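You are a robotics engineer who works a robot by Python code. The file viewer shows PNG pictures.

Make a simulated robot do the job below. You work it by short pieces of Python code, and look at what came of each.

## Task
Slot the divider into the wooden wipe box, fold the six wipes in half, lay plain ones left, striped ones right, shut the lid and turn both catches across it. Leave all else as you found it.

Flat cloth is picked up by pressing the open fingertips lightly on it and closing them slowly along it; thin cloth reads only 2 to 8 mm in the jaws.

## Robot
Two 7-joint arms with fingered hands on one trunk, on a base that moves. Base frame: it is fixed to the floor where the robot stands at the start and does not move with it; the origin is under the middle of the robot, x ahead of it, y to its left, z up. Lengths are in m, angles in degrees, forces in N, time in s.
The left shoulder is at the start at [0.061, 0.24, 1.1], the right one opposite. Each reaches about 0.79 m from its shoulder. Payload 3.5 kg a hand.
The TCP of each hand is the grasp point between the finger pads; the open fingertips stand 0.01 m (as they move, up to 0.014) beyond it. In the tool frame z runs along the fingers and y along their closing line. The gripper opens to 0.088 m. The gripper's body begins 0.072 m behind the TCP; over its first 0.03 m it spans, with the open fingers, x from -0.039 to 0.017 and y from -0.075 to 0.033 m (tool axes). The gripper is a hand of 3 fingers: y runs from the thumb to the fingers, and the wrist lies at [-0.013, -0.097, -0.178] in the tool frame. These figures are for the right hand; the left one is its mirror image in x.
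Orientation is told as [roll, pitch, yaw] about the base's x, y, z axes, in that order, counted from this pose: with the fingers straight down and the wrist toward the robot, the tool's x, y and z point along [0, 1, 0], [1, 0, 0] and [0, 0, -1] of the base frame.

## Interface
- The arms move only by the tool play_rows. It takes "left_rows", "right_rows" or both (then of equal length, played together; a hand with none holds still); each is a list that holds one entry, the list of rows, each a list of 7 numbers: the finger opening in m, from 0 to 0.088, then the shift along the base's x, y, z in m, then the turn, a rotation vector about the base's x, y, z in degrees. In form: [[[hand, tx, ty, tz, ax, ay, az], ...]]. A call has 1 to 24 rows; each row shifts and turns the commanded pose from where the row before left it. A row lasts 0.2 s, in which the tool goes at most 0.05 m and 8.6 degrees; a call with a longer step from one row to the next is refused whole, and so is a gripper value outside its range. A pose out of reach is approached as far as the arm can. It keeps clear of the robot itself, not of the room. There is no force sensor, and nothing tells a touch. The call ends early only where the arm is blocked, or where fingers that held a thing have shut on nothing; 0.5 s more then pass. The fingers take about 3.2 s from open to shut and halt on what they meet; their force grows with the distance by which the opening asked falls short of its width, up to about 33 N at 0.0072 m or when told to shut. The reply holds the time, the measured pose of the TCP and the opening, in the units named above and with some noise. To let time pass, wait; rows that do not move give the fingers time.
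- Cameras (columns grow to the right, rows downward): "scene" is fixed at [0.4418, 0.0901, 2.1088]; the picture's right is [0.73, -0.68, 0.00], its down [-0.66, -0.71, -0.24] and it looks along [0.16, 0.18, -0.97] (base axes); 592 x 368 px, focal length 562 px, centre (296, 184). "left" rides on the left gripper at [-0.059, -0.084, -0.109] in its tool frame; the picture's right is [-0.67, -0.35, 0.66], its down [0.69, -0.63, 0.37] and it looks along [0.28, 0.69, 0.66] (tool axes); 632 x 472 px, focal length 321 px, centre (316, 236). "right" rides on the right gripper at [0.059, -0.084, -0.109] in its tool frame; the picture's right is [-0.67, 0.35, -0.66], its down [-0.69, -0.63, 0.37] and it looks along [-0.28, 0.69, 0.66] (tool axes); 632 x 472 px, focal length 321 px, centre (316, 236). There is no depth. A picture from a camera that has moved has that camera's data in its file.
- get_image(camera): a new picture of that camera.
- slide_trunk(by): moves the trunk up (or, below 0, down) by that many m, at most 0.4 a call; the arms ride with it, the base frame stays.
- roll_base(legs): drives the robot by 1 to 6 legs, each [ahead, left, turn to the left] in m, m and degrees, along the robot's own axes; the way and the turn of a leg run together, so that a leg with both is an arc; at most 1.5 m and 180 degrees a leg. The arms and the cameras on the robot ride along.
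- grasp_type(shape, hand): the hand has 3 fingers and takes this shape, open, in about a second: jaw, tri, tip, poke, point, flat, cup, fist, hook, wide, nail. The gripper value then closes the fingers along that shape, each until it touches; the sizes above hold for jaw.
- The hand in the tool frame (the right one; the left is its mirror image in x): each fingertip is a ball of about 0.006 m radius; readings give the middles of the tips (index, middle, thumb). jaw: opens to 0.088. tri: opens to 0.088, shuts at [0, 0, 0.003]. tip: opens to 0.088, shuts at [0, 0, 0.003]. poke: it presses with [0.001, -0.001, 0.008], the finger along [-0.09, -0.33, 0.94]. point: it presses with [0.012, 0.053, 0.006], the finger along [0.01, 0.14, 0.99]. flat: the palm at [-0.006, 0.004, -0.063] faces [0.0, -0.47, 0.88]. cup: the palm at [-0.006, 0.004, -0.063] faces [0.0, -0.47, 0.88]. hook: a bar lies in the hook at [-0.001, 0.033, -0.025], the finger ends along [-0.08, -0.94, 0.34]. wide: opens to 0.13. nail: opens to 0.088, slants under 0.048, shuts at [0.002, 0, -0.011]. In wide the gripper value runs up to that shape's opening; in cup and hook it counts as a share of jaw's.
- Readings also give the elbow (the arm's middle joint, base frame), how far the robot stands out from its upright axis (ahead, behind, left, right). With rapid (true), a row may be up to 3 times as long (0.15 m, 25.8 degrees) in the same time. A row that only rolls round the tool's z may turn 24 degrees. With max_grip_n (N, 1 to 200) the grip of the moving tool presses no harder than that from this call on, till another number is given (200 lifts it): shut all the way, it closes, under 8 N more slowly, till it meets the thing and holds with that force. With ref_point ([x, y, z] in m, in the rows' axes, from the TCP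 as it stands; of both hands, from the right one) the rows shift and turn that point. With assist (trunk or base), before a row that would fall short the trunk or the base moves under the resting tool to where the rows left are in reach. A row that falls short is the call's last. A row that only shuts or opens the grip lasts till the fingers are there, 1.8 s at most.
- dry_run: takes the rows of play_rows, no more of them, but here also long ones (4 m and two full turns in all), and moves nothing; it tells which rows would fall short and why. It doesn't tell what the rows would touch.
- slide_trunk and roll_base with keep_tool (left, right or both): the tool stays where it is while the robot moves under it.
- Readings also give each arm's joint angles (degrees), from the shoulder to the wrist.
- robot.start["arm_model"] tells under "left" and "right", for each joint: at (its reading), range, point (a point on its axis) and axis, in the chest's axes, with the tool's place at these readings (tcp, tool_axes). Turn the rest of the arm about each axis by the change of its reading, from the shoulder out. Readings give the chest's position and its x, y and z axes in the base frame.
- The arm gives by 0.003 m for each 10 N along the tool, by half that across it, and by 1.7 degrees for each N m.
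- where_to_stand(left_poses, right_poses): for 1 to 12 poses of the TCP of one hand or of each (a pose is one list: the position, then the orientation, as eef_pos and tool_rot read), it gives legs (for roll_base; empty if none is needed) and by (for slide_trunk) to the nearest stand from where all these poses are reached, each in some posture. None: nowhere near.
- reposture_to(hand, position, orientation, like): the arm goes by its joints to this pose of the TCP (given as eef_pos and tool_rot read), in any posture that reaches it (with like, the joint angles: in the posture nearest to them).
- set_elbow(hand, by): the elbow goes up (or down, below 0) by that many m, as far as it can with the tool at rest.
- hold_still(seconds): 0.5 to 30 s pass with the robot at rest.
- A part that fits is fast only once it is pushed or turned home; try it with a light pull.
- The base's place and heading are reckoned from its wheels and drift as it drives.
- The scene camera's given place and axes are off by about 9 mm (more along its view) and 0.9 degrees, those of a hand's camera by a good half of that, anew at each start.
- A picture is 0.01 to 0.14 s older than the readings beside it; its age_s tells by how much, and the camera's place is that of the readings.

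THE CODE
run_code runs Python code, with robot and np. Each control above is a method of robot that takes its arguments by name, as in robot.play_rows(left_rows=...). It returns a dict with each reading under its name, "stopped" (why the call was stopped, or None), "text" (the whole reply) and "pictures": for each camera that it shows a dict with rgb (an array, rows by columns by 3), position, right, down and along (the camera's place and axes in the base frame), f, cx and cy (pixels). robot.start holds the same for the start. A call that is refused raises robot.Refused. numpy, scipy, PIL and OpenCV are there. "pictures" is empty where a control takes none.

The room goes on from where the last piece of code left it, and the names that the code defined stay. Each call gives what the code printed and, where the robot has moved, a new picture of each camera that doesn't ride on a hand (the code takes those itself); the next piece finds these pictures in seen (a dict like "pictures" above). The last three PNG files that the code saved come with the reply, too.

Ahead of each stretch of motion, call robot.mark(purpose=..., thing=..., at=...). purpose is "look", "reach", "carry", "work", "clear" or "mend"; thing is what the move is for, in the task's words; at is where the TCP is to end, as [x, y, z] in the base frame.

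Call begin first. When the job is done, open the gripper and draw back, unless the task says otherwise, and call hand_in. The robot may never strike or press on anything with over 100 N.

Request:
begin()

```text
The code runs in /workdir/runs/start0.
time_s: 0.0
left_eef_pos: [0.3466, 0.4022, 1.0325]
left_tool_rot: [-0.1, 0.1, 0.0]
left_gripper_width: 0.0875
left_shape: jaw
left_fingertips: [[-0.0047, 0.0487, 0.0028], [0.0087, 0.0499, 0.0024], [-0.0001, -0.05, 0.0015]]
left_joint angles: [-19.5, 79.1, 61.1, 135.0, 119.3, -103.9, 64.6]
left_elbow: [0.029, 0.54, 1.075]
right_eef_pos: [0.3413, 0.0335, 1.0295]
right_tool_rot: [-0.1, 0.1, 0.0]
right_gripper_width: 0.0875
right_shape: jaw
right_fingertips: [[0.005, 0.0489, 0.0022], [-0.0091, 0.0503, 0.0024], [-0.0004, -0.05, 0.0009]]
right_joint angles: [129.2, 35.3, -78.0, 129.1, -132.9, 112.6, -94.7]
right_elbow: [0.348, -0.238, 1.28]
trunk travel left (down, up): [-0.183, 0.271]
robot x, y, heading: [-0.0008, -0.0009, -0.1]
stands out: [0.43, 0.23, 0.61, 0.31]
chest position: [0.031, 0.0019, 1.1038]
chest axes: [[0.9807, -0.0003, -0.1956], [0.0, 1.0, -0.0017], [0.1956, 0.0017, 0.9807]]
at 0 s; pictures: scene
```

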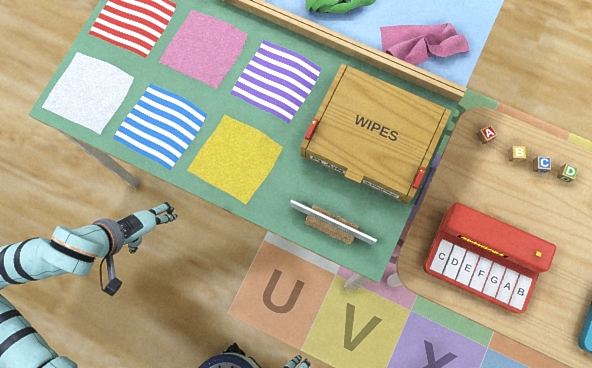

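```python
from PIL import Image
import json
print(robot.start.keys())
print(robot.start['text'] if 'text' in robot.start else '')
print(robot.start['arm_model'])
pics={}
for c in ['scene','left','right']:
    r=robot.get_image(camera=c)
    p=r['pictures'][c]
    pics[c]=p
    print(c,{k:v for k,v in p.items() if k!='rgb'})
    im=Image.fromarray(p['rgb'])
    if c=='scene': im=im.resize((im.width*3,im.height*3),Image.LANCZOS)
    im.save(f'{c}.png')
```

```text
dict_keys(['stopped', 'text', 'time_s', 'left_eef_pos', 'left_tool_rot', 'left_gripper_width', 'left_shape', 'left_fingertips', 'left_joint angles', 'left_elbow', 'right_eef_pos', 'right_tool_rot', 'right_gripper_width', 'right_shape', 'right_fingertips', 'right_joint angles', 'right_elbow', 'trunk travel left (down, up)', 'robot x, y, heading', 'stands out', 'chest position', 'chest axes', 'pictures', 'arm_model'])
time_s: 0.0
left_eef_pos: [0.3466, 0.4022, 1.0325]
left_tool_rot: [-0.1, 0.1, 0.0]
left_gripper_width: 0.0875
left_shape: jaw
left_fingertips: [[-0.0047, 0.0487, 0.0028], [0.0087, 0.0499, 0.0024], [-0.0001, -0.05, 0.0015]]
left_joint angles: [-19.5, 79.1, 61.1, 135.0, 119.3, -103.9, 64.6]
left_elbow: [0.029, 0.54, 1.075]
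right_eef_pos: [0.3413, 0.0335, 1.0295]
right_tool_rot: [-0.1, 0.1, 0.0]
right_gripper_width: 0.0875
right_shape: jaw
right_fingertips: [[0.005, 0.0489, 0.0022], [-0.0091, 0.0503, 0.0024], [-0.0004, -0.05, 0.0009]]
right_joint angles: [129.2, 35.3, -78.0, 129.1, -132.9, 112.6, -94.7]
right_elbow: [0.348, -0.238, 1.28]
trunk travel left (down, up): [-0.183, 0.271]
robot x, y, heading: [-0.0008, -0.0009, -0.1]
stands out: [0.43, 0.23, 0.61, 0.31]
chest position: [0.031, 0.0019, 1.1038]
chest axes: [[0.9807, -0.0003, -0.1956], [0.0, 1.0, -0.0017], [0.1956, 0.0017, 0.9807]]
{'left': {'at': [-19.54, 79.06, 61.1, 135.04, 119.31, -103.94, 64.57], 'range': [[-66.0, 170.0], [-23.0, 147.0], [-147.0, 147.0], [2.0, 144.0], [-164.0, 164.0], [-164.0, 164.0], [-172.0, 172.0]], 'point': [[0.0371, 0.1712, 0.0011], [0.0304, 0.2382, 0.0023], [0.0162, 0.3262, -0.0124], [0.0035, 0.538, -0.0275], [0.0711, 0.5141, 0.0363], [0.1906, 0.4112, 0.15], [0.2316, 0.4112, 0.1134]], 'axis': [[0.001, -0.9548, -0.2971], [0.9431, 0.0997, -0.3172], [0.1576, -0.974, 0.1625], [0.6842, -0.011, -0.7292], [-0.6146, 0.5295, -0.5847], [-0.8939, -0.371, -0.2518], [-0.7466, -0.0008, 0.6652]], 'slides': [False, False, False, False, False, False, False], 'tcp': [0.3204, 0.3987, -0.0055], 'tool_axes': [[0.0004, 1.0, 0.0016], [0.9806, -0.0007, 0.1959], [0.1959, 0.0015, -0.9806]]}, 'right': {'at': [129.2, 35.34, -78.02, 129.07, -132.86, 112.57, -94.71], 'range': [[-66.0, 170.0], [-23.0, 147.0], [-147.0, 147.0], [2.0, 144.0], [-164.0, 164.0], [-164.0, 164.0], [-172.0, 172.0]], 'point': [[0.0372, -0.1749, 0.0005], [0.0526, -0.2327, 0.0315], [0.119, -0.2436, 0.0918], [0.2769, -0.2405, 0.2344], [0.2603, -0.1476, 0.2166], [0.1861, 0.017, 0.1446], [0.2272, 0.0171, 0.1081]], 'axis': [[-0.0004, -0.9558, 0.2939], [0.6339, -0.2276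, -0.7392], [0.7348, -0.121, 0.6674], [-0.6702, 0.0221, 0.7419], [-0.382, 0.8468, -0.3703], [-0.2002, 0.0731, -0.977], [0.747, 0.0018, -0.6649]], 'slides': [False, False, False, False, False, False, False], 'tcp': [0.316, 0.03, -0.0107], 'tool_axes': [[-0.0006, 1.0, 0.0021], [0.9805, 0.0001, 0.1964], [0.1964, 0.0022, -0.9805]]}}
scene {'position': array([0.4418, 0.0901, 2.1088]), 'right': array([ 0.7341, -0.6791,  0.    ]), 'down': array([-0.6592, -0.7126, -0.2402]), 'along': array([ 0.1631,  0.1763, -0.9707]), 'f': 561.6, 'cx': 296.0, 'cy': 184.0, 'age_s': 0.076}
left {'position': array([0.2631, 0.3438, 1.1424]), 'right': array([-0.3509, -0.6705, -0.6537]), 'down': array([-0.6301,  0.6855, -0.3648]), 'along': array([ 0.6927,  0.2839, -0.663 ]), 'f': 321.1, 'cx': 316.0, 'cy': 236.0, 'age_s': 0.068}
right {'position': array([0.2574, 0.0925, 1.1385]), 'right': array([ 0.3503, -0.6694,  0.6552]), 'down': array([-0.63  , -0.6861, -0.364 ]), 'along': array([ 0.693 , -0.2854, -0.662 ]), 'f': 321.1, 'cx': 316.0, 'cy': 236.0, 'age_s': 0.075}
at 0 s; pictures: scene.png, left.png, right.png
```

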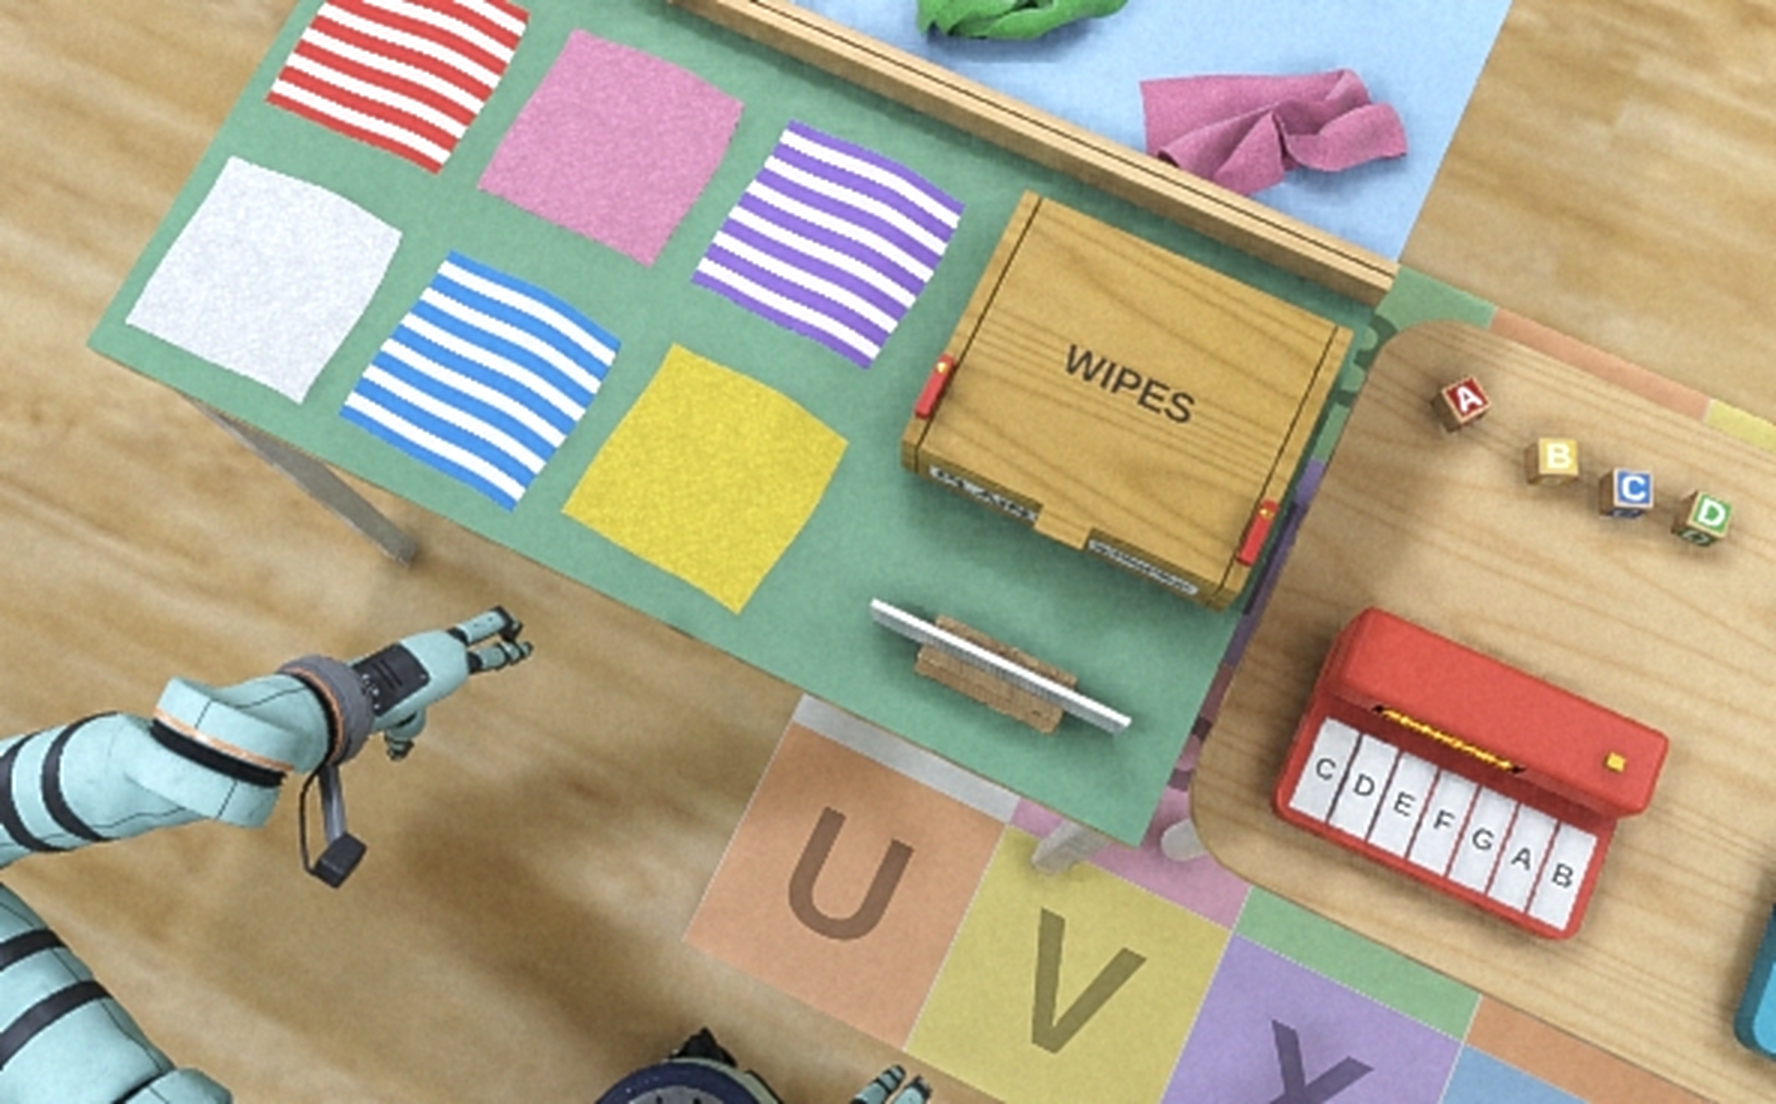

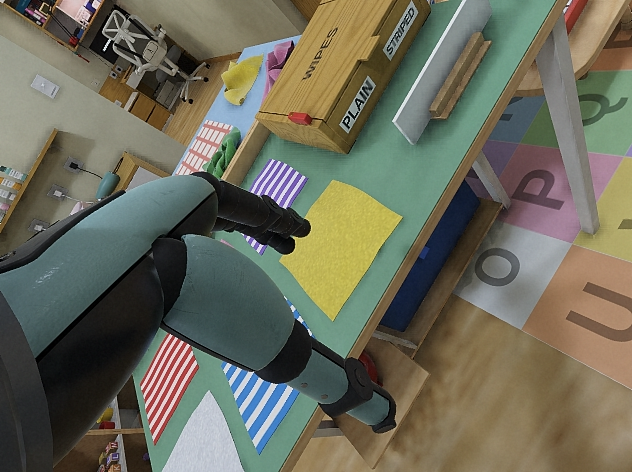

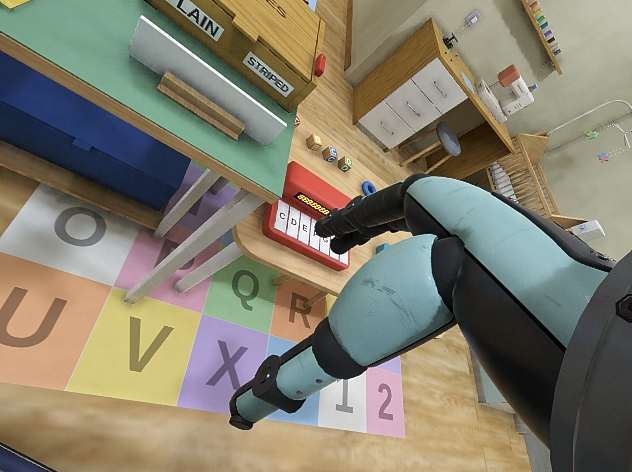

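```python
import cv2
def crop(p,x0,y0,x1,y1,s,name,grid=None):
    im=Image.fromarray(p['rgb'][y0:y1,x0:x1]).resize((int((x1-x0)*s),int((y1-y0)*s)),Image.BICUBIC)
    a=np.array(im)
    if grid:
        for x in range((x0//grid+1)*grid,x1,grid):
            X=int((x-x0+0.5)*s)
            cv2.line(a,(X,0),(X,12),(255,0,255),1); cv2.putText(a,str(x),(X+2,22),0,0.4,(255,0,255),1)
        for y in range((y0//grid+1)*grid,y1,grid):
            Y=int((y-y0+0.5)*s)
            cv2.line(a,(0,Y),(12,Y),(255,0,255),1); cv2.putText(a,str(y),(14,Y+4),0,0.4,(255,0,255),1)
    Image.fromarray(a).save(name)
def ray(p,u,v):
    d=np.array(p['along'])+np.array(p['right'])*(u-p['cx'])/p['f']+np.array(p['down'])*(v-p['cy'])/p['f']
    return np.array(p['position']),d/np.linalg.norm(d)
def onz(p,u,v,z):
    o,d=ray(p,u,v); return o+d*(z-o[2])/d[2]
def proj(p,P):
    q=np.array(P)-np.array(p['position'])
    z=q@np.array(p['along'])
    return np.array([p['cx']+p['f']*(q@np.array(p['right']))/z,p['cy']+p['f']*(q@np.array(p['down']))/z])
def tri(obs):
    A=np.zeros((3,3));b=np.zeros(3)
    for p,u,v in obs:
        o,d=ray(p,u,v);M=np.eye(3)-np.outer(d,d);A+=M;b+=M@o
    X=np.linalg.solve(A,b)
    return X,[np.round(proj(p,X)-[u,v],1) for p,u,v in obs]
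np.set_printoptions(precision=4,suppress=True,linewidth=160)
crop(pics['left'],230,0,530,200,5,'a.png',20)
crop(pics['right'],100,0,360,220,5,'b.png',20)
crop(pics['scene'],270,50,470,290,6,'c.png',20)
```

```text
at 0 s; pictures: a.png, b.png, c.png
```

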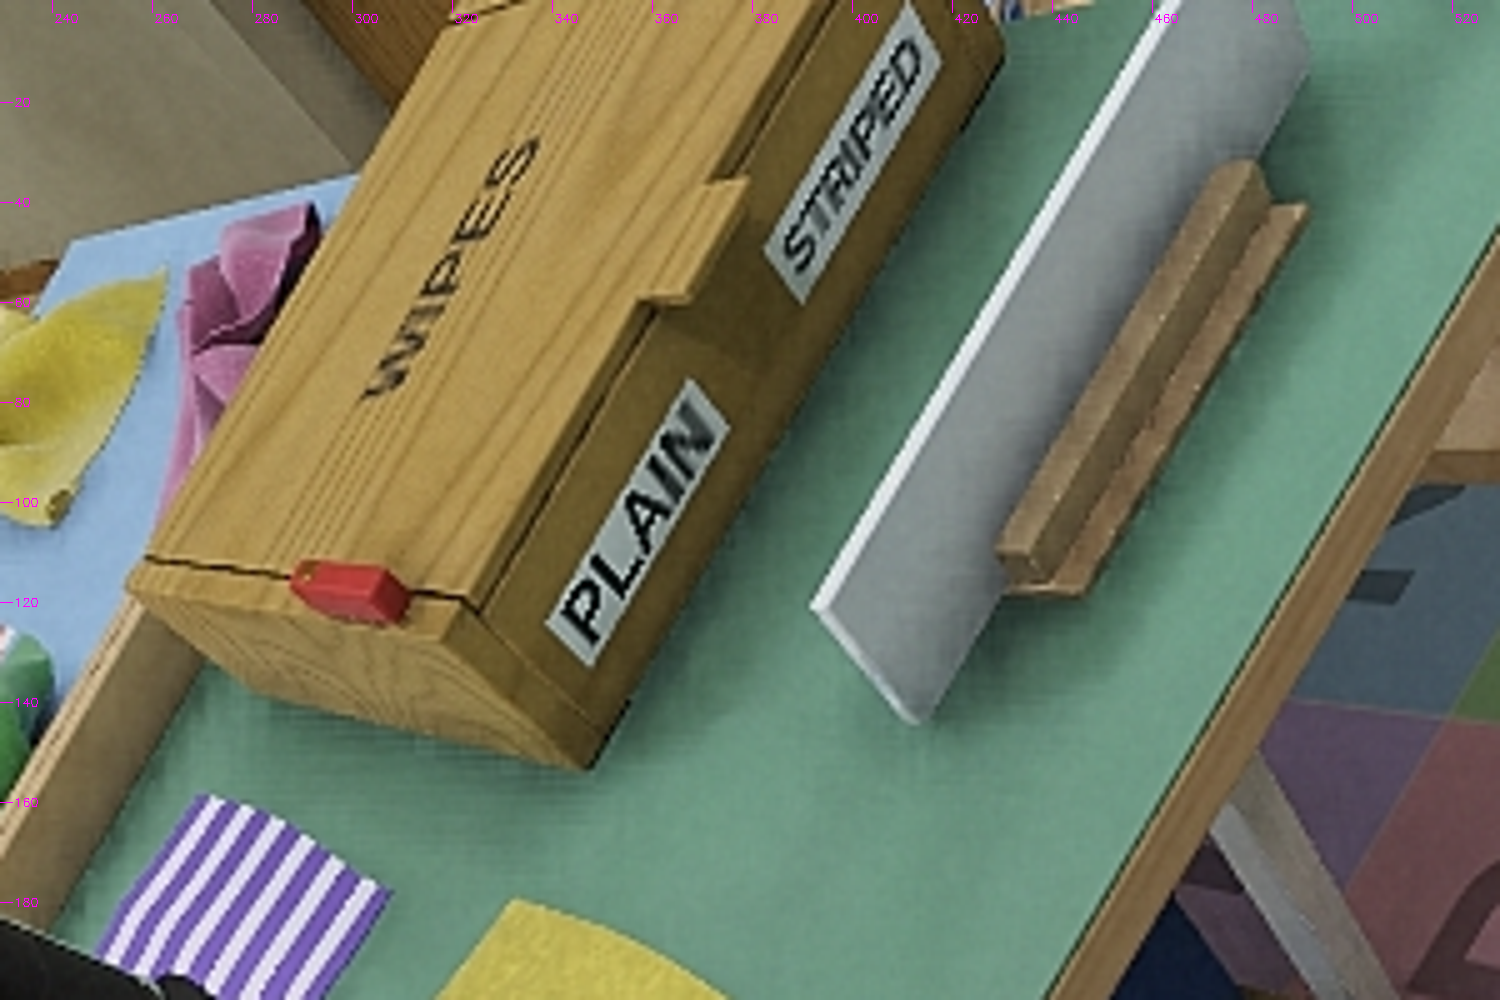

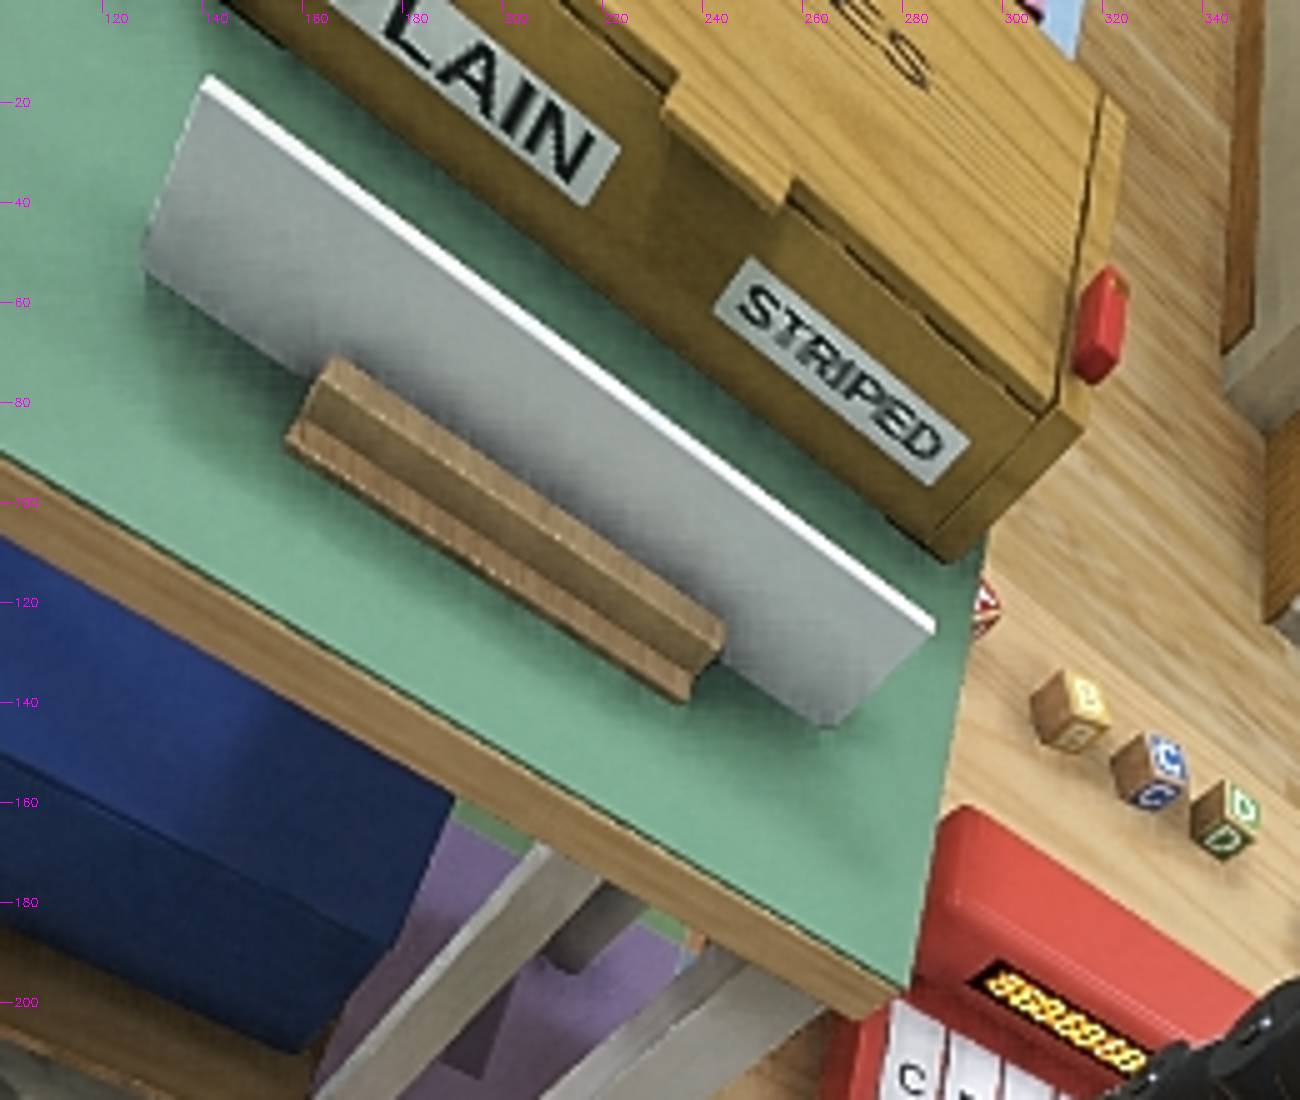

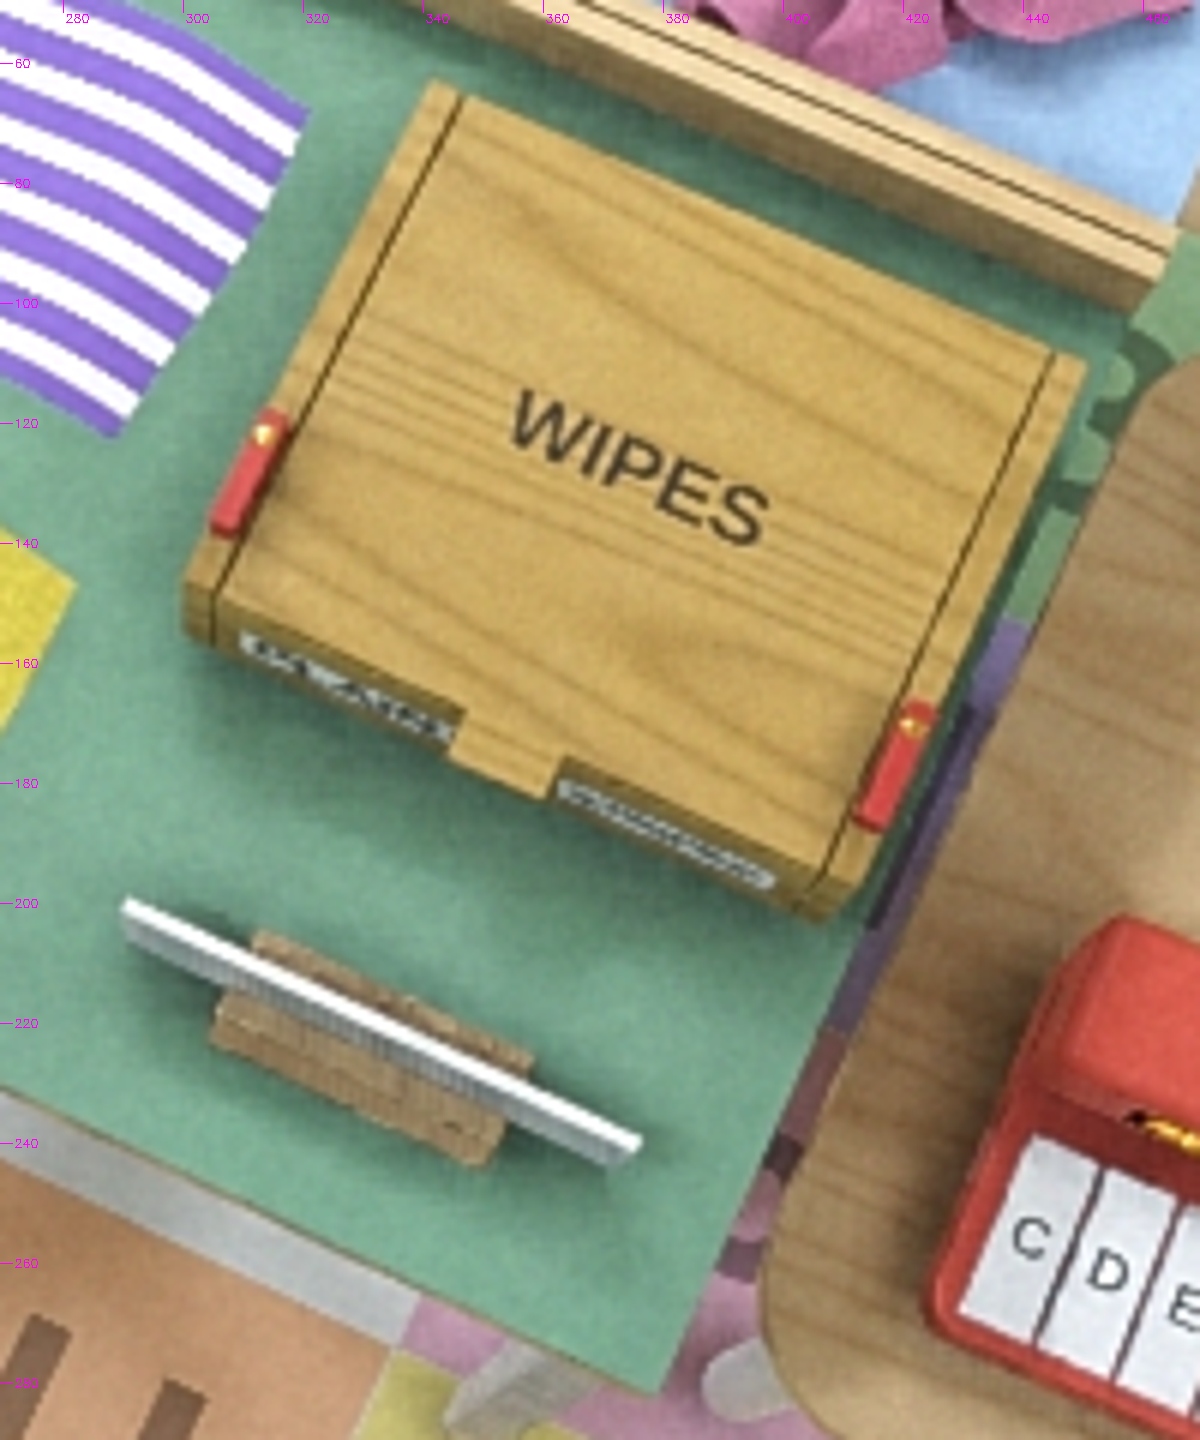

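```python
S,L,R=pics['scene'],pics['left'],pics['right']
F={
'divTL':[(L,393.6,121.0),(R,141.6,16.4),(S,291.2,200.5)],
'divTR':[(R,286.4,125.4),(S,376.7,240.5)],
'divBL':[(L,413.5,144.5),(R,128.4,53),(S,290.5,206.5)],
'boxFLb':[(L,347.6,154),(S,300.8,155.8)],
'boxFLt':[(L,318,128),(S,300.5,146.5)],
'boxBLt':[(L,255,117),(S,341.7,62.8)],
'boxFRt':[(R,317,85.5),(S,412.5,197.5)],
'boxFRb':[(R,289.5,112.5),(S,406.3,203.5),(L,430.6,12)],
'boxBRt':[(R,325,23),(S,451,110)],
'tabL':[(L,368,58.6),(R,233,20.6),(S,344.8,175)],
'tabR':[(L,379.6,35.6),(R,256,40.6),(S,361.2,182.2)],
'tabcorner':[(R,281.6,198),(S,380,282.2)],
'yelBR':[(L,333,180),(S,282.7,146.7)],
'yelFR':[(L,402.6,216),(S,246.3,204.3)],
'yelFL':[(L,333,321),(S,187.7,170.7)],
'purFR':[(L,308,178),(S,289.5,122.7)],
'purBR':[(L,271,159),(S,321.3,68)],
'pinL':[(L,291.5,114.5),(S,313.7,121.7)],
'pinR':[(R,323.5,57),(S,422,170)],
'standFL':[(L,447,119),(R,157.4,87.4),(S,304.5,223)],
'standFR':[(L,491.5,41),(R,236.6,140),(S,350,243.8)],
}
for k,v in F.items():
    X,e=tri(v);print(k,X,e)
    if len(v)==3: print('    LR only',tri([o for o in v if o[0] is not S]))
```

```text
divTL [0.6154 0.2964 0.8489] [array([-2.1,  3.7]), array([5.4, 0.8]), array([-0.7,  1.5])]
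    LR only (array([0.6017, 0.2933, 0.8585]), [array([1.5, 1.5]), array([ 1.6, -1.8])])
divTR [0.7003 0.099  0.8372] [array([-0., -0.]), array([0., 0.])]
divBL [0.6125 0.2955 0.7939] [array([-1.3,  3.3]), array([ 4.6, -0.3]), array([-0.4,  1.4])]
    LR only (array([0.6012, 0.2927, 0.8034]), [array([1.7, 1.6]), array([ 1.8, -1.8])])
boxFLb [0.7198 0.3707 0.7899] [array([-1.6,  1. ]), array([0.7, 1.1])]
boxFLt [0.7181 0.3711 0.8687] [array([-1.4,  1. ]), array([0.7, 0.9])]
boxBLt [0.9332 0.4549 0.8713] [array([-1.9,  1.5]), array([1.5, 1.6])]
boxFRt [0.8257 0.1128 0.8574] [array([-0.3, -0.3]), array([0.3, 0.2])]
boxFRb [0.8223 0.1106 0.7846] [array([ 2.6, -0.4]), array([0. , 2.4]), array([-3. ,  4.5])]
    LR only (array([0.7986, 0.1126, 0.7978]), [array([ 1.1, -1. ]), array([1.1, 1.3])])
boxBRt [1.0459 0.1996 0.8555] [array([-0.3, -0.4]), array([0.3, 0.2])]
tabL [0.7433 0.2522 0.8646] [array([-3.3,  4.7]), array([4.1, 0.6]), array([-0.2,  2.3])]
    LR only (array([0.7201, 0.2491, 0.8762]), [array([1.1, 1.2]), array([ 1.1, -1.3])])
tabR [0.7594 0.2154 0.8644] [array([-2.4,  4.9]), array([4.1, 0. ]), array([-0.3,  1.9])]
    LR only (array([0.7374, 0.2142, 0.875 ]), [array([1.6, 1.8]), array([ 1.6, -1.8])])
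tabcorner [0.6503 0.0226 0.7678] [array([-0.5, -0.6]), array([0.4, 0.5])]
yelBR [0.7039 0.419  0.7868] [array([-1.4,  0.9]), array([0.7, 0.9])]
yelFR [0.5417 0.3723 0.7865] [array([-1.5,  0.8]), array([0.5, 0.8])]
yelFL [0.4924 0.5365 0.7837] [array([ 0.6, -0.7]), array([-0.5, -0.3])]
purFR [0.758  0.4533 0.7904] [array([-1. ,  0.7]), array([0.6, 0.7])]
purBR [0.918  0.505  0.7886] [array([-1.6,  1.3]), array([1.3, 1.3])]
pinL [0.7765 0.3882 0.8889] [array([-2. ,  1.4]), array([1.1, 1.4])]
pinR [0.8821 0.1421 0.875 ] [array([-0.5, -0.6]), array([0.5, 0.4])]
standFL [0.6088 0.2439 0.7894] [array([-3.8,  3.4]), array([4.5, 1.1]), array([-0.9,  1.9])]
    LR only (array([0.5932, 0.2421, 0.8026]), [array([0.8, 0.8]), array([ 0.9, -0.8])])
standFR [0.6529 0.132  0.7892] [array([-4.7,  5.6]), array([ 3.5, -0.9]), array([-0.3,  3. ])]
    LR only (array([0.635 , 0.1328, 0.8025]), [array([1.5, 1.5]), array([ 1.4, -1.3])])
at 0 s; pictures: none, as the robot has not moved
```

```python
def grab(c,n=1):
    ps=[robot.get_image(camera=c) for i in range(n)]
    p=dict(ps[-1]['pictures'][c])
    p['rgb']=np.mean([q['pictures'][c]['rgb'].astype(float) for q in ps],0).round().astype(np.uint8)
    for k in ['position','right','down','along']:
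        p[k]=np.mean([q['pictures'][c][k] for q in ps],0)
    p['cam']=c
    p['read']={k:v for k,v in ps[-1].items() if k not in('pictures','text')}
    return p
S0=grab('scene',8);L0=grab('left',6);R0=grab('right',6)
print(L0['read'].keys())
def ortho(p,z,O,ang,a0,a1,b0,b1,res,name=None,grid=0.05):
    # picture: up = depth a, left = lateral b
    e1=np.array([np.cos(np.radians(ang)),np.sin(np.radians(ang)),0]);e2=np.array([-e1[1],e1[0],0])
    A=np.arange(a1,a0,-res)-res/2;B=np.arange(b1,b0,-res)-res/2
    P=np.array([O[0],O[1],z])+A[:,None,None]*e1+B[None,:,None]*e2
    q=P-p['position'];zz=q@p['along']
    u=p['cx']+p['f']*(q@p['right'])/zz-0.5;v=p['cy']+p['f']*(q@p['down'])/zz-0.5
    u[zz<=0]=-10
    im=cv2.remap(p['rgb'],u.astype(np.float32),v.astype(np.float32),cv2.INTER_CUBIC)
    raw=im.copy()
    if grid:
        ov=im.copy()
        for a in np.arange(np.ceil(a0/grid)*grid,a1,grid):
            Y=int(round((a1-a)/res));cv2.line(ov,(0,Y),(im.shape[1],Y),(255,0,255),1)
        for b in np.arange(np.ceil(b0/grid)*grid,b1,grid):
            X=int(round((b1-b)/res));cv2.line(ov,(X,0),(X,im.shape[0]),(255,0,255),1)
        im=cv2.addWeighted(im,0.75,ov,0.25,0)
        for a in np.arange(np.ceil(a0/grid)*grid,a1,grid):
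            Y=int(round((a1-a)/res));cv2.putText(im,f'{a:.2f}',(2,Y-2),0,0.4,(255,0,255),1)
        for b in np.arange(np.ceil(b0/grid)*grid,b1,grid):
            X=int(round((b1-b)/res));cv2.putText(im,f'{b:.2f}',(X+2,12),0,0.4,(255,0,255),1)
    if name: Image.fromarray(im).save(name)
    return im if grid else raw
c1=onz(S0,380,282.2,0.785);c2=onz(S0,29.3,115,0.785);print(c1,c2,np.degrees(np.arctan2(*(c2-c1)[[1,0]]))-90,np.linalg.norm(c2-c1))
ang=np.degrees(np.arctan2(*(c2-c1)[[1,0]]))-90
ortho(S0,0.785,c1,ang,-0.1,0.6,-0.1,1.05,0.0007,'a.png')
ortho(L0,0.785,c1,ang,-0.1,0.6,-0.1,1.05,0.0007,'b.png')
crop(L0,130,140,430,472,4,'c.png',20)
```

```text
dict_keys(['stopped', 'taken'])
[0.6479 0.0249 0.785 ] [0.2948 0.9148 0.785 ] 21.64103439913916 0.9574016893551369
at 0 s; pictures: a.png, b.png, c.png
```

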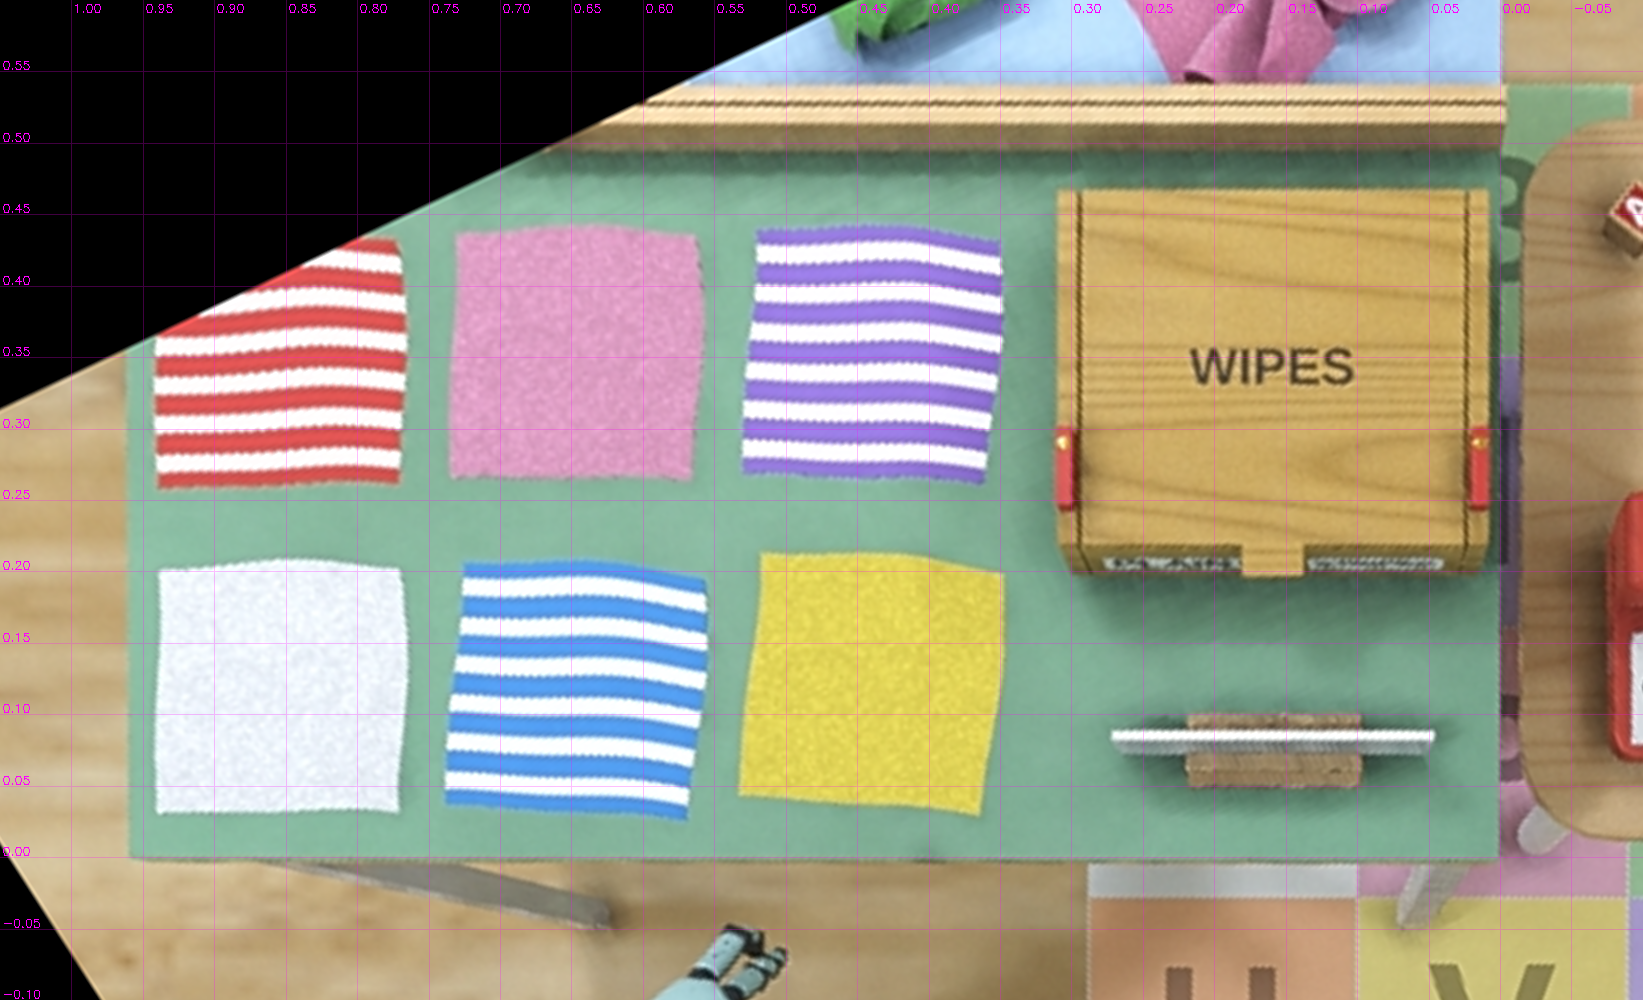

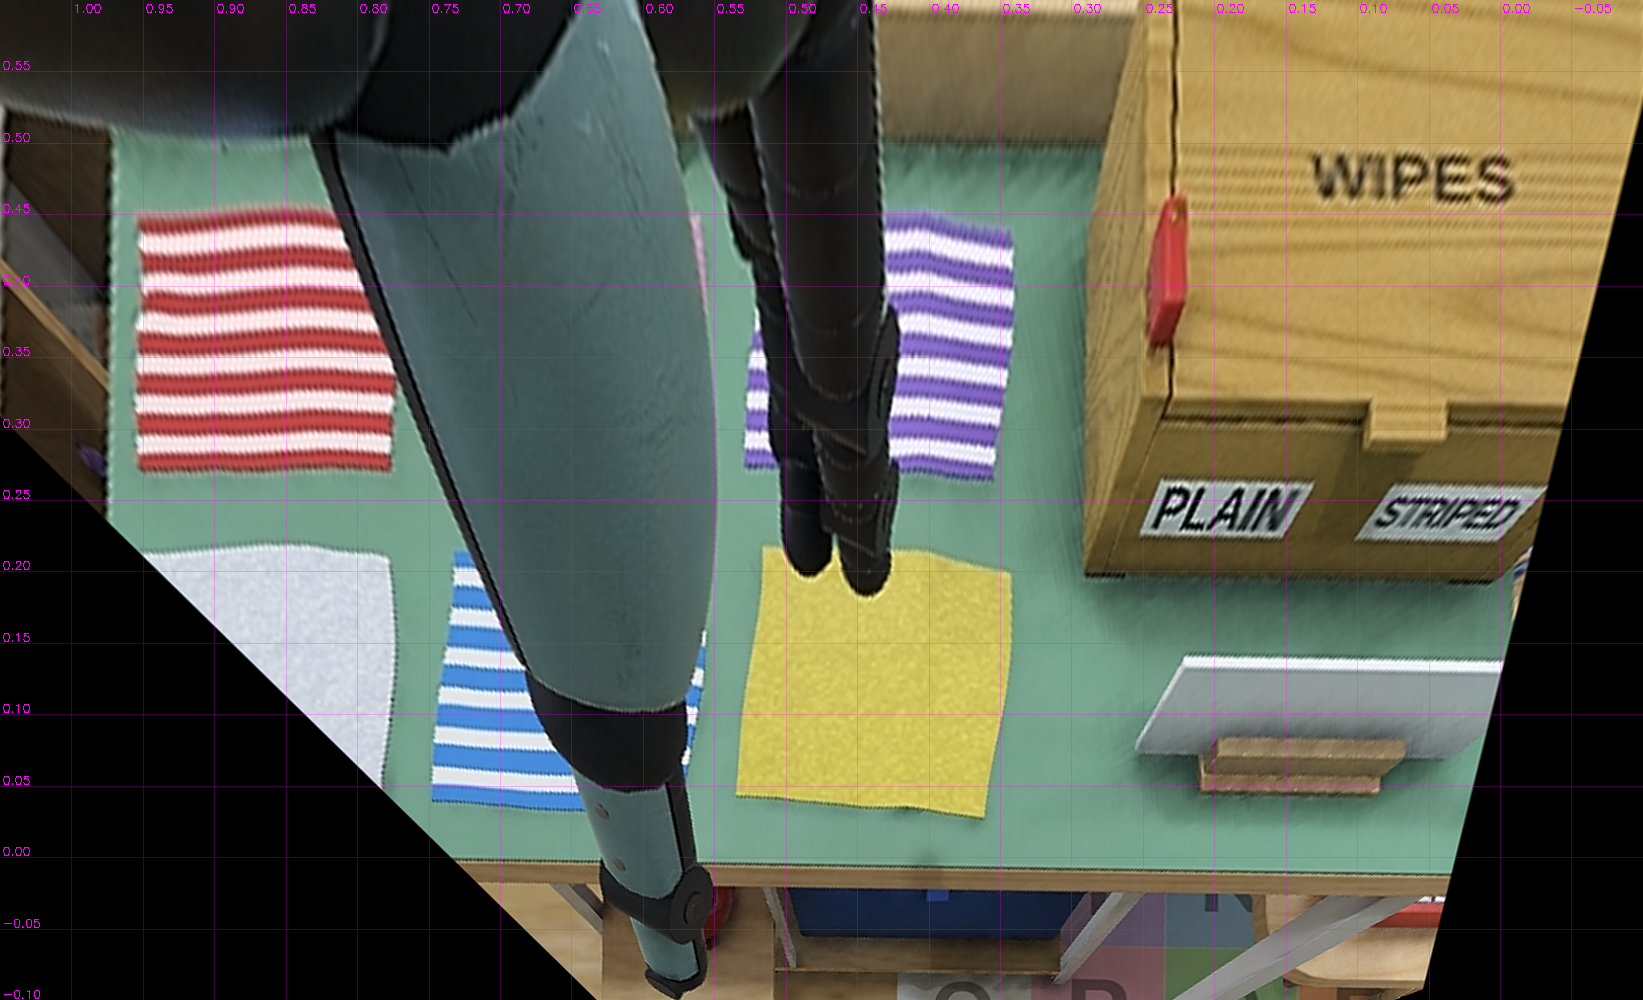

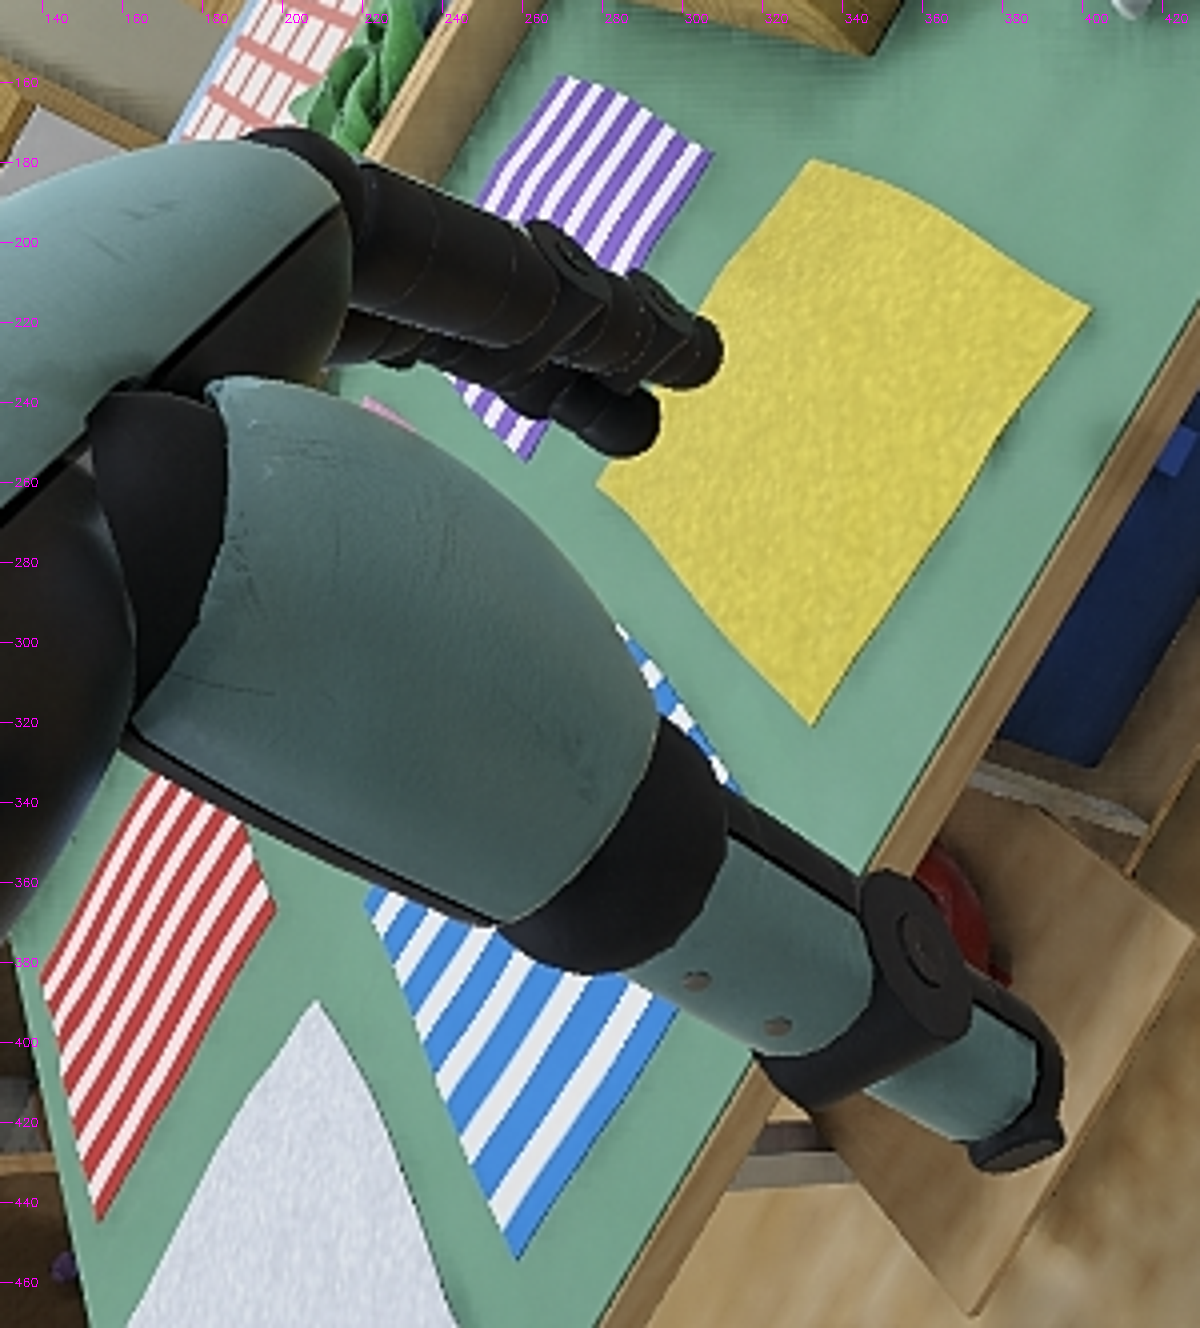

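```python
from scipy.spatial.transform import Rotation as Rot
from scipy.optimize import least_squares
R0m=np.array([[0,1,0],[1,0,0],[0,0,-1.]]).T
def rpy2R(rpy): return Rot.from_euler('xyz',rpy,degrees=True).as_matrix()@R0m
def R2rpy(Rm): return Rot.from_matrix(Rm@R0m.T).as_euler('xyz',degrees=True)
AM=robot.start['arm_model']
def fk(h,q,full=False):
    m=AM[h];Rm=np.eye(3);t=np.zeros(3);pts=[]
    for i in range(7):
        ax=np.array(m['axis'][i]);ax=ax/np.linalg.norm(ax);p=np.array(m['point'][i])
        pts.append(Rm@p+t)
        Ri=Rot.from_rotvec(ax*np.radians(q[i]-m['at'][i])).as_matrix()
        t=t+Rm@(p-Ri@p);Rm=Rm@Ri
    P=Rm@np.array(m['tcp'])+t;Rt=Rm@np.array(m['tool_axes']).T
    return (P,Rt,np.array(pts)) if full else (P,Rt)
for h in ['left','right']:
    P,Rt,pts=fk(h,AM[h]['at'],True)
    print(h,np.linalg.norm(np.diff(pts,axis=0),axis=1),np.linalg.norm(pts[5]-pts[3]),np.linalg.norm(pts[3]-pts[1]))
    print((pts[5]-P)@Rt,(pts[6]-P)@Rt, np.array(AM[h]['axis'][6])@Rt)
print(robot.get_image(camera='left').keys())
O=c1.copy();ANG=ang
def T(a,b,z):
    e1=np.array([np.cos(np.radians(ANG)),np.sin(np.radians(ANG))]);e2=np.array([-e1[1],e1[0]])
    xy=O[:2]+a*e1+b*e2
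    return np.array([xy[0],xy[1],z])
def Ti(P):
    e1=np.array([np.cos(np.radians(ANG)),np.sin(np.radians(ANG))]);e2=np.array([-e1[1],e1[0]])
    d=np.array(P[:2])-O[:2]
    return np.array([d@e1,d@e2,P[2]])
print('robot in table frame',Ti([0,0,0]))
def pose(a,b,z,r=0,p=0,y=0): return list(T(a,b,z))+[r,p,y+ANG]
rp=[pose(0.185,0.16,0.865,0,-50,0),pose(0.48,0.16,1.10,0,-20,0),pose(0.07,0.16,0.84),pose(0.315,0.16,0.85,0,0,90),pose(0.315,0.16,0.95,0,0,90)]
r=robot.where_to_stand(right_poses=rp);print(r)
r=robot.where_to_stand(right_poses=[pose(0.42,0.38,0.79,0,0,20),pose(0.05,0.38,0.79,0,0,20)]+rp,left_poses=[pose(0.42,0.51,0.79,0,0,-20),pose(0.05,0.51,0.79,0,0,-20)]);print(r)
```

```text
left [0.0673 0.0903 0.2127 0.096  0.1944 0.055 ] 0.2873863253531733 0.30247593292690256
[ 0.0127 -0.0968 -0.1779] [ 0.0127 -0.0638 -0.134 ] [-0.     -0.6018 -0.7986]
right [0.0674 0.0904 0.2128 0.096  0.1944 0.055 ] 0.2874281301473466 0.30255535030800557
[-0.0126 -0.0969 -0.1778] [-0.0126 -0.0637 -0.134 ] [-0.      0.6018  0.7986]
dict_keys(['stopped', 'text', 'taken', 'pictures'])
robot in table frame [-0.6114  0.2158  0.    ]
{'stopped': None, 'text': 'legs: [[0.375, 0.075, 0.0], [0.0, 0.0, 60.0]]\nby: 0.1', 'legs': [[0.375, 0.075, 0.0], [0.0, 0.0, 60.0]], 'by': 0.1, 'pictures': {}}
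{'stopped': None, 'text': 'legs: None\nby: None', 'legs': None, 'by': None, 'pictures': {}}
at 0 s; pictures: scene
```

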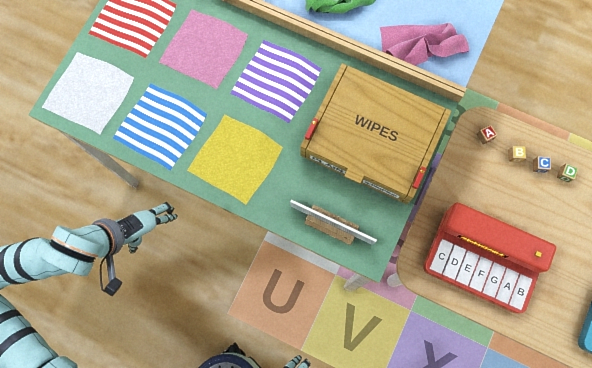

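```python
def ik(h,P,Rt,q0,tries=1,seed=0):
    rng=np.random.default_rng(seed)
    lo=np.array([r[0] for r in AM[h]['range']])+2;hi=np.array([r[1] for r in AM[h]['range']])-2
    best=None
    for t in range(tries):
        qi=np.clip(np.array(q0,float),lo+.1,hi-.1) if t==0 else rng.uniform(lo,hi)
        def res(q):
            p,Rm=fk(h,q)
            return np.r_[(p-P),0.2*Rot.from_matrix(Rm@Rt.T).as_rotvec(),(q-qi)*2e-6]
        s=least_squares(res,qi,bounds=(lo,hi),max_nfev=60,x_scale=50)
        e=np.linalg.norm(s.fun[:6])
        if best is None or e<best[0]: best=(e,s.x)
        if e<1e-3:break
    return best
CH=np.array(robot.start['chest position']);CA=np.array(robot.start['chest axes']).T
def chk(h,stand,poses,dz=0,q=None):
    q=AM[h]['at'] if q is None else q
    for (a,b,z,r,p,y) in poses:
        P=np.array([a-stand[0],b-stand[1],z-dz]);Rt=rpy2R([r,p,y])
        Pc=CA.T@(P-CH);Rc=CA.T@Rt
        e,qq=ik(h,Pc,Rc,q)
        _,_,pts=fk(h,qq,True)
        print((a,b,z,r,p,y),'err %.3f'%e,np.round(qq),'elbow',np.round(CA@pts[3]+CH+[stand[0],stand[1],dz],2))
        q=qq
rp=[(0.15,0.16,0.93,0,-42,0),(0.185,0.16,0.865,0,-42,0),(0.25,0.16,1.03,0,-35,0),(0.48,0.16,1.10,0,-20,0),(0.25,0.16,1.03,0,-10,0),(0.07,0.16,0.84,0,0,0),(0.15,0.16,0.95,0,0,45),(0.315,0.16,0.95,0,0,90),(0.315,0.16,0.85,0,0,90)]
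chk('right',(-0.24,0.30),rp)
for a in [0.55,0.6,0.65,0.7,0.75]:
    d=robot.where_to_stand(right_poses=[[a,-0.24,0.79,0,0,0]]);print(a,d['legs'],d['by'])
```

```text
(0.15, 0.16, 0.93, 0, -42, 0) err 0.046 [ 150.  -21. -145.  142. -158.  110.   -7.] elbow [-0.    0.32  1.22]
(0.185, 0.16, 0.865, 0, -42, 0) err 0.044 [ 143.  -15. -145.  139. -162.  110.  -14.] elbow [0.03 0.29 1.21]
(0.25, 0.16, 1.03, 0, -35, 0) err 0.026 [ 162.   42. -145.  140. -162.   73.  -53.] elbow [0.   0.04 1.39]
(0.48, 0.16, 1.1, 0, -20, 0) err 0.000 [ 136.   47. -126.   76. -110.   41. -119.] elbow [0.09 0.   1.3 ]
(0.25, 0.16, 1.03, 0, -10, 0) err 0.000 [ 151.   64. -130.  131. -133.   61.  -91.] elbow [ 0.01 -0.07  1.34]
(0.07, 0.16, 0.84, 0, 0, 0) err 0.051 [ 152.   -1. -145.  142. -154.   48.   -4.] elbow [0.03 0.25 1.29]
(0.15, 0.16, 0.95, 0, 0, 45) err 0.000 [ 150.   72. -145.  142. -133.   23. -115.] elbow [-0.   -0.11  1.32]
(0.315, 0.16, 0.95, 0, 0, 90) err 0.000 [ 133.   48. -145.   83. -153.  -57.  -83.] elbow [ 0.1  -0.01  1.28]
(0.315, 0.16, 0.85, 0, 0, 90) err 0.000 [ 119.   44. -142.   80. -154.  -48.  -94.] elbow [ 0.13 -0.01  1.22]
0.55 [] 0.0
0.6 [] 0.0
0.65 [] -0.1
0.7 [] -0.1
0.75 [[0.075, 0.0, 0.0]] -0.1
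at 0 s; pictures: scene
```

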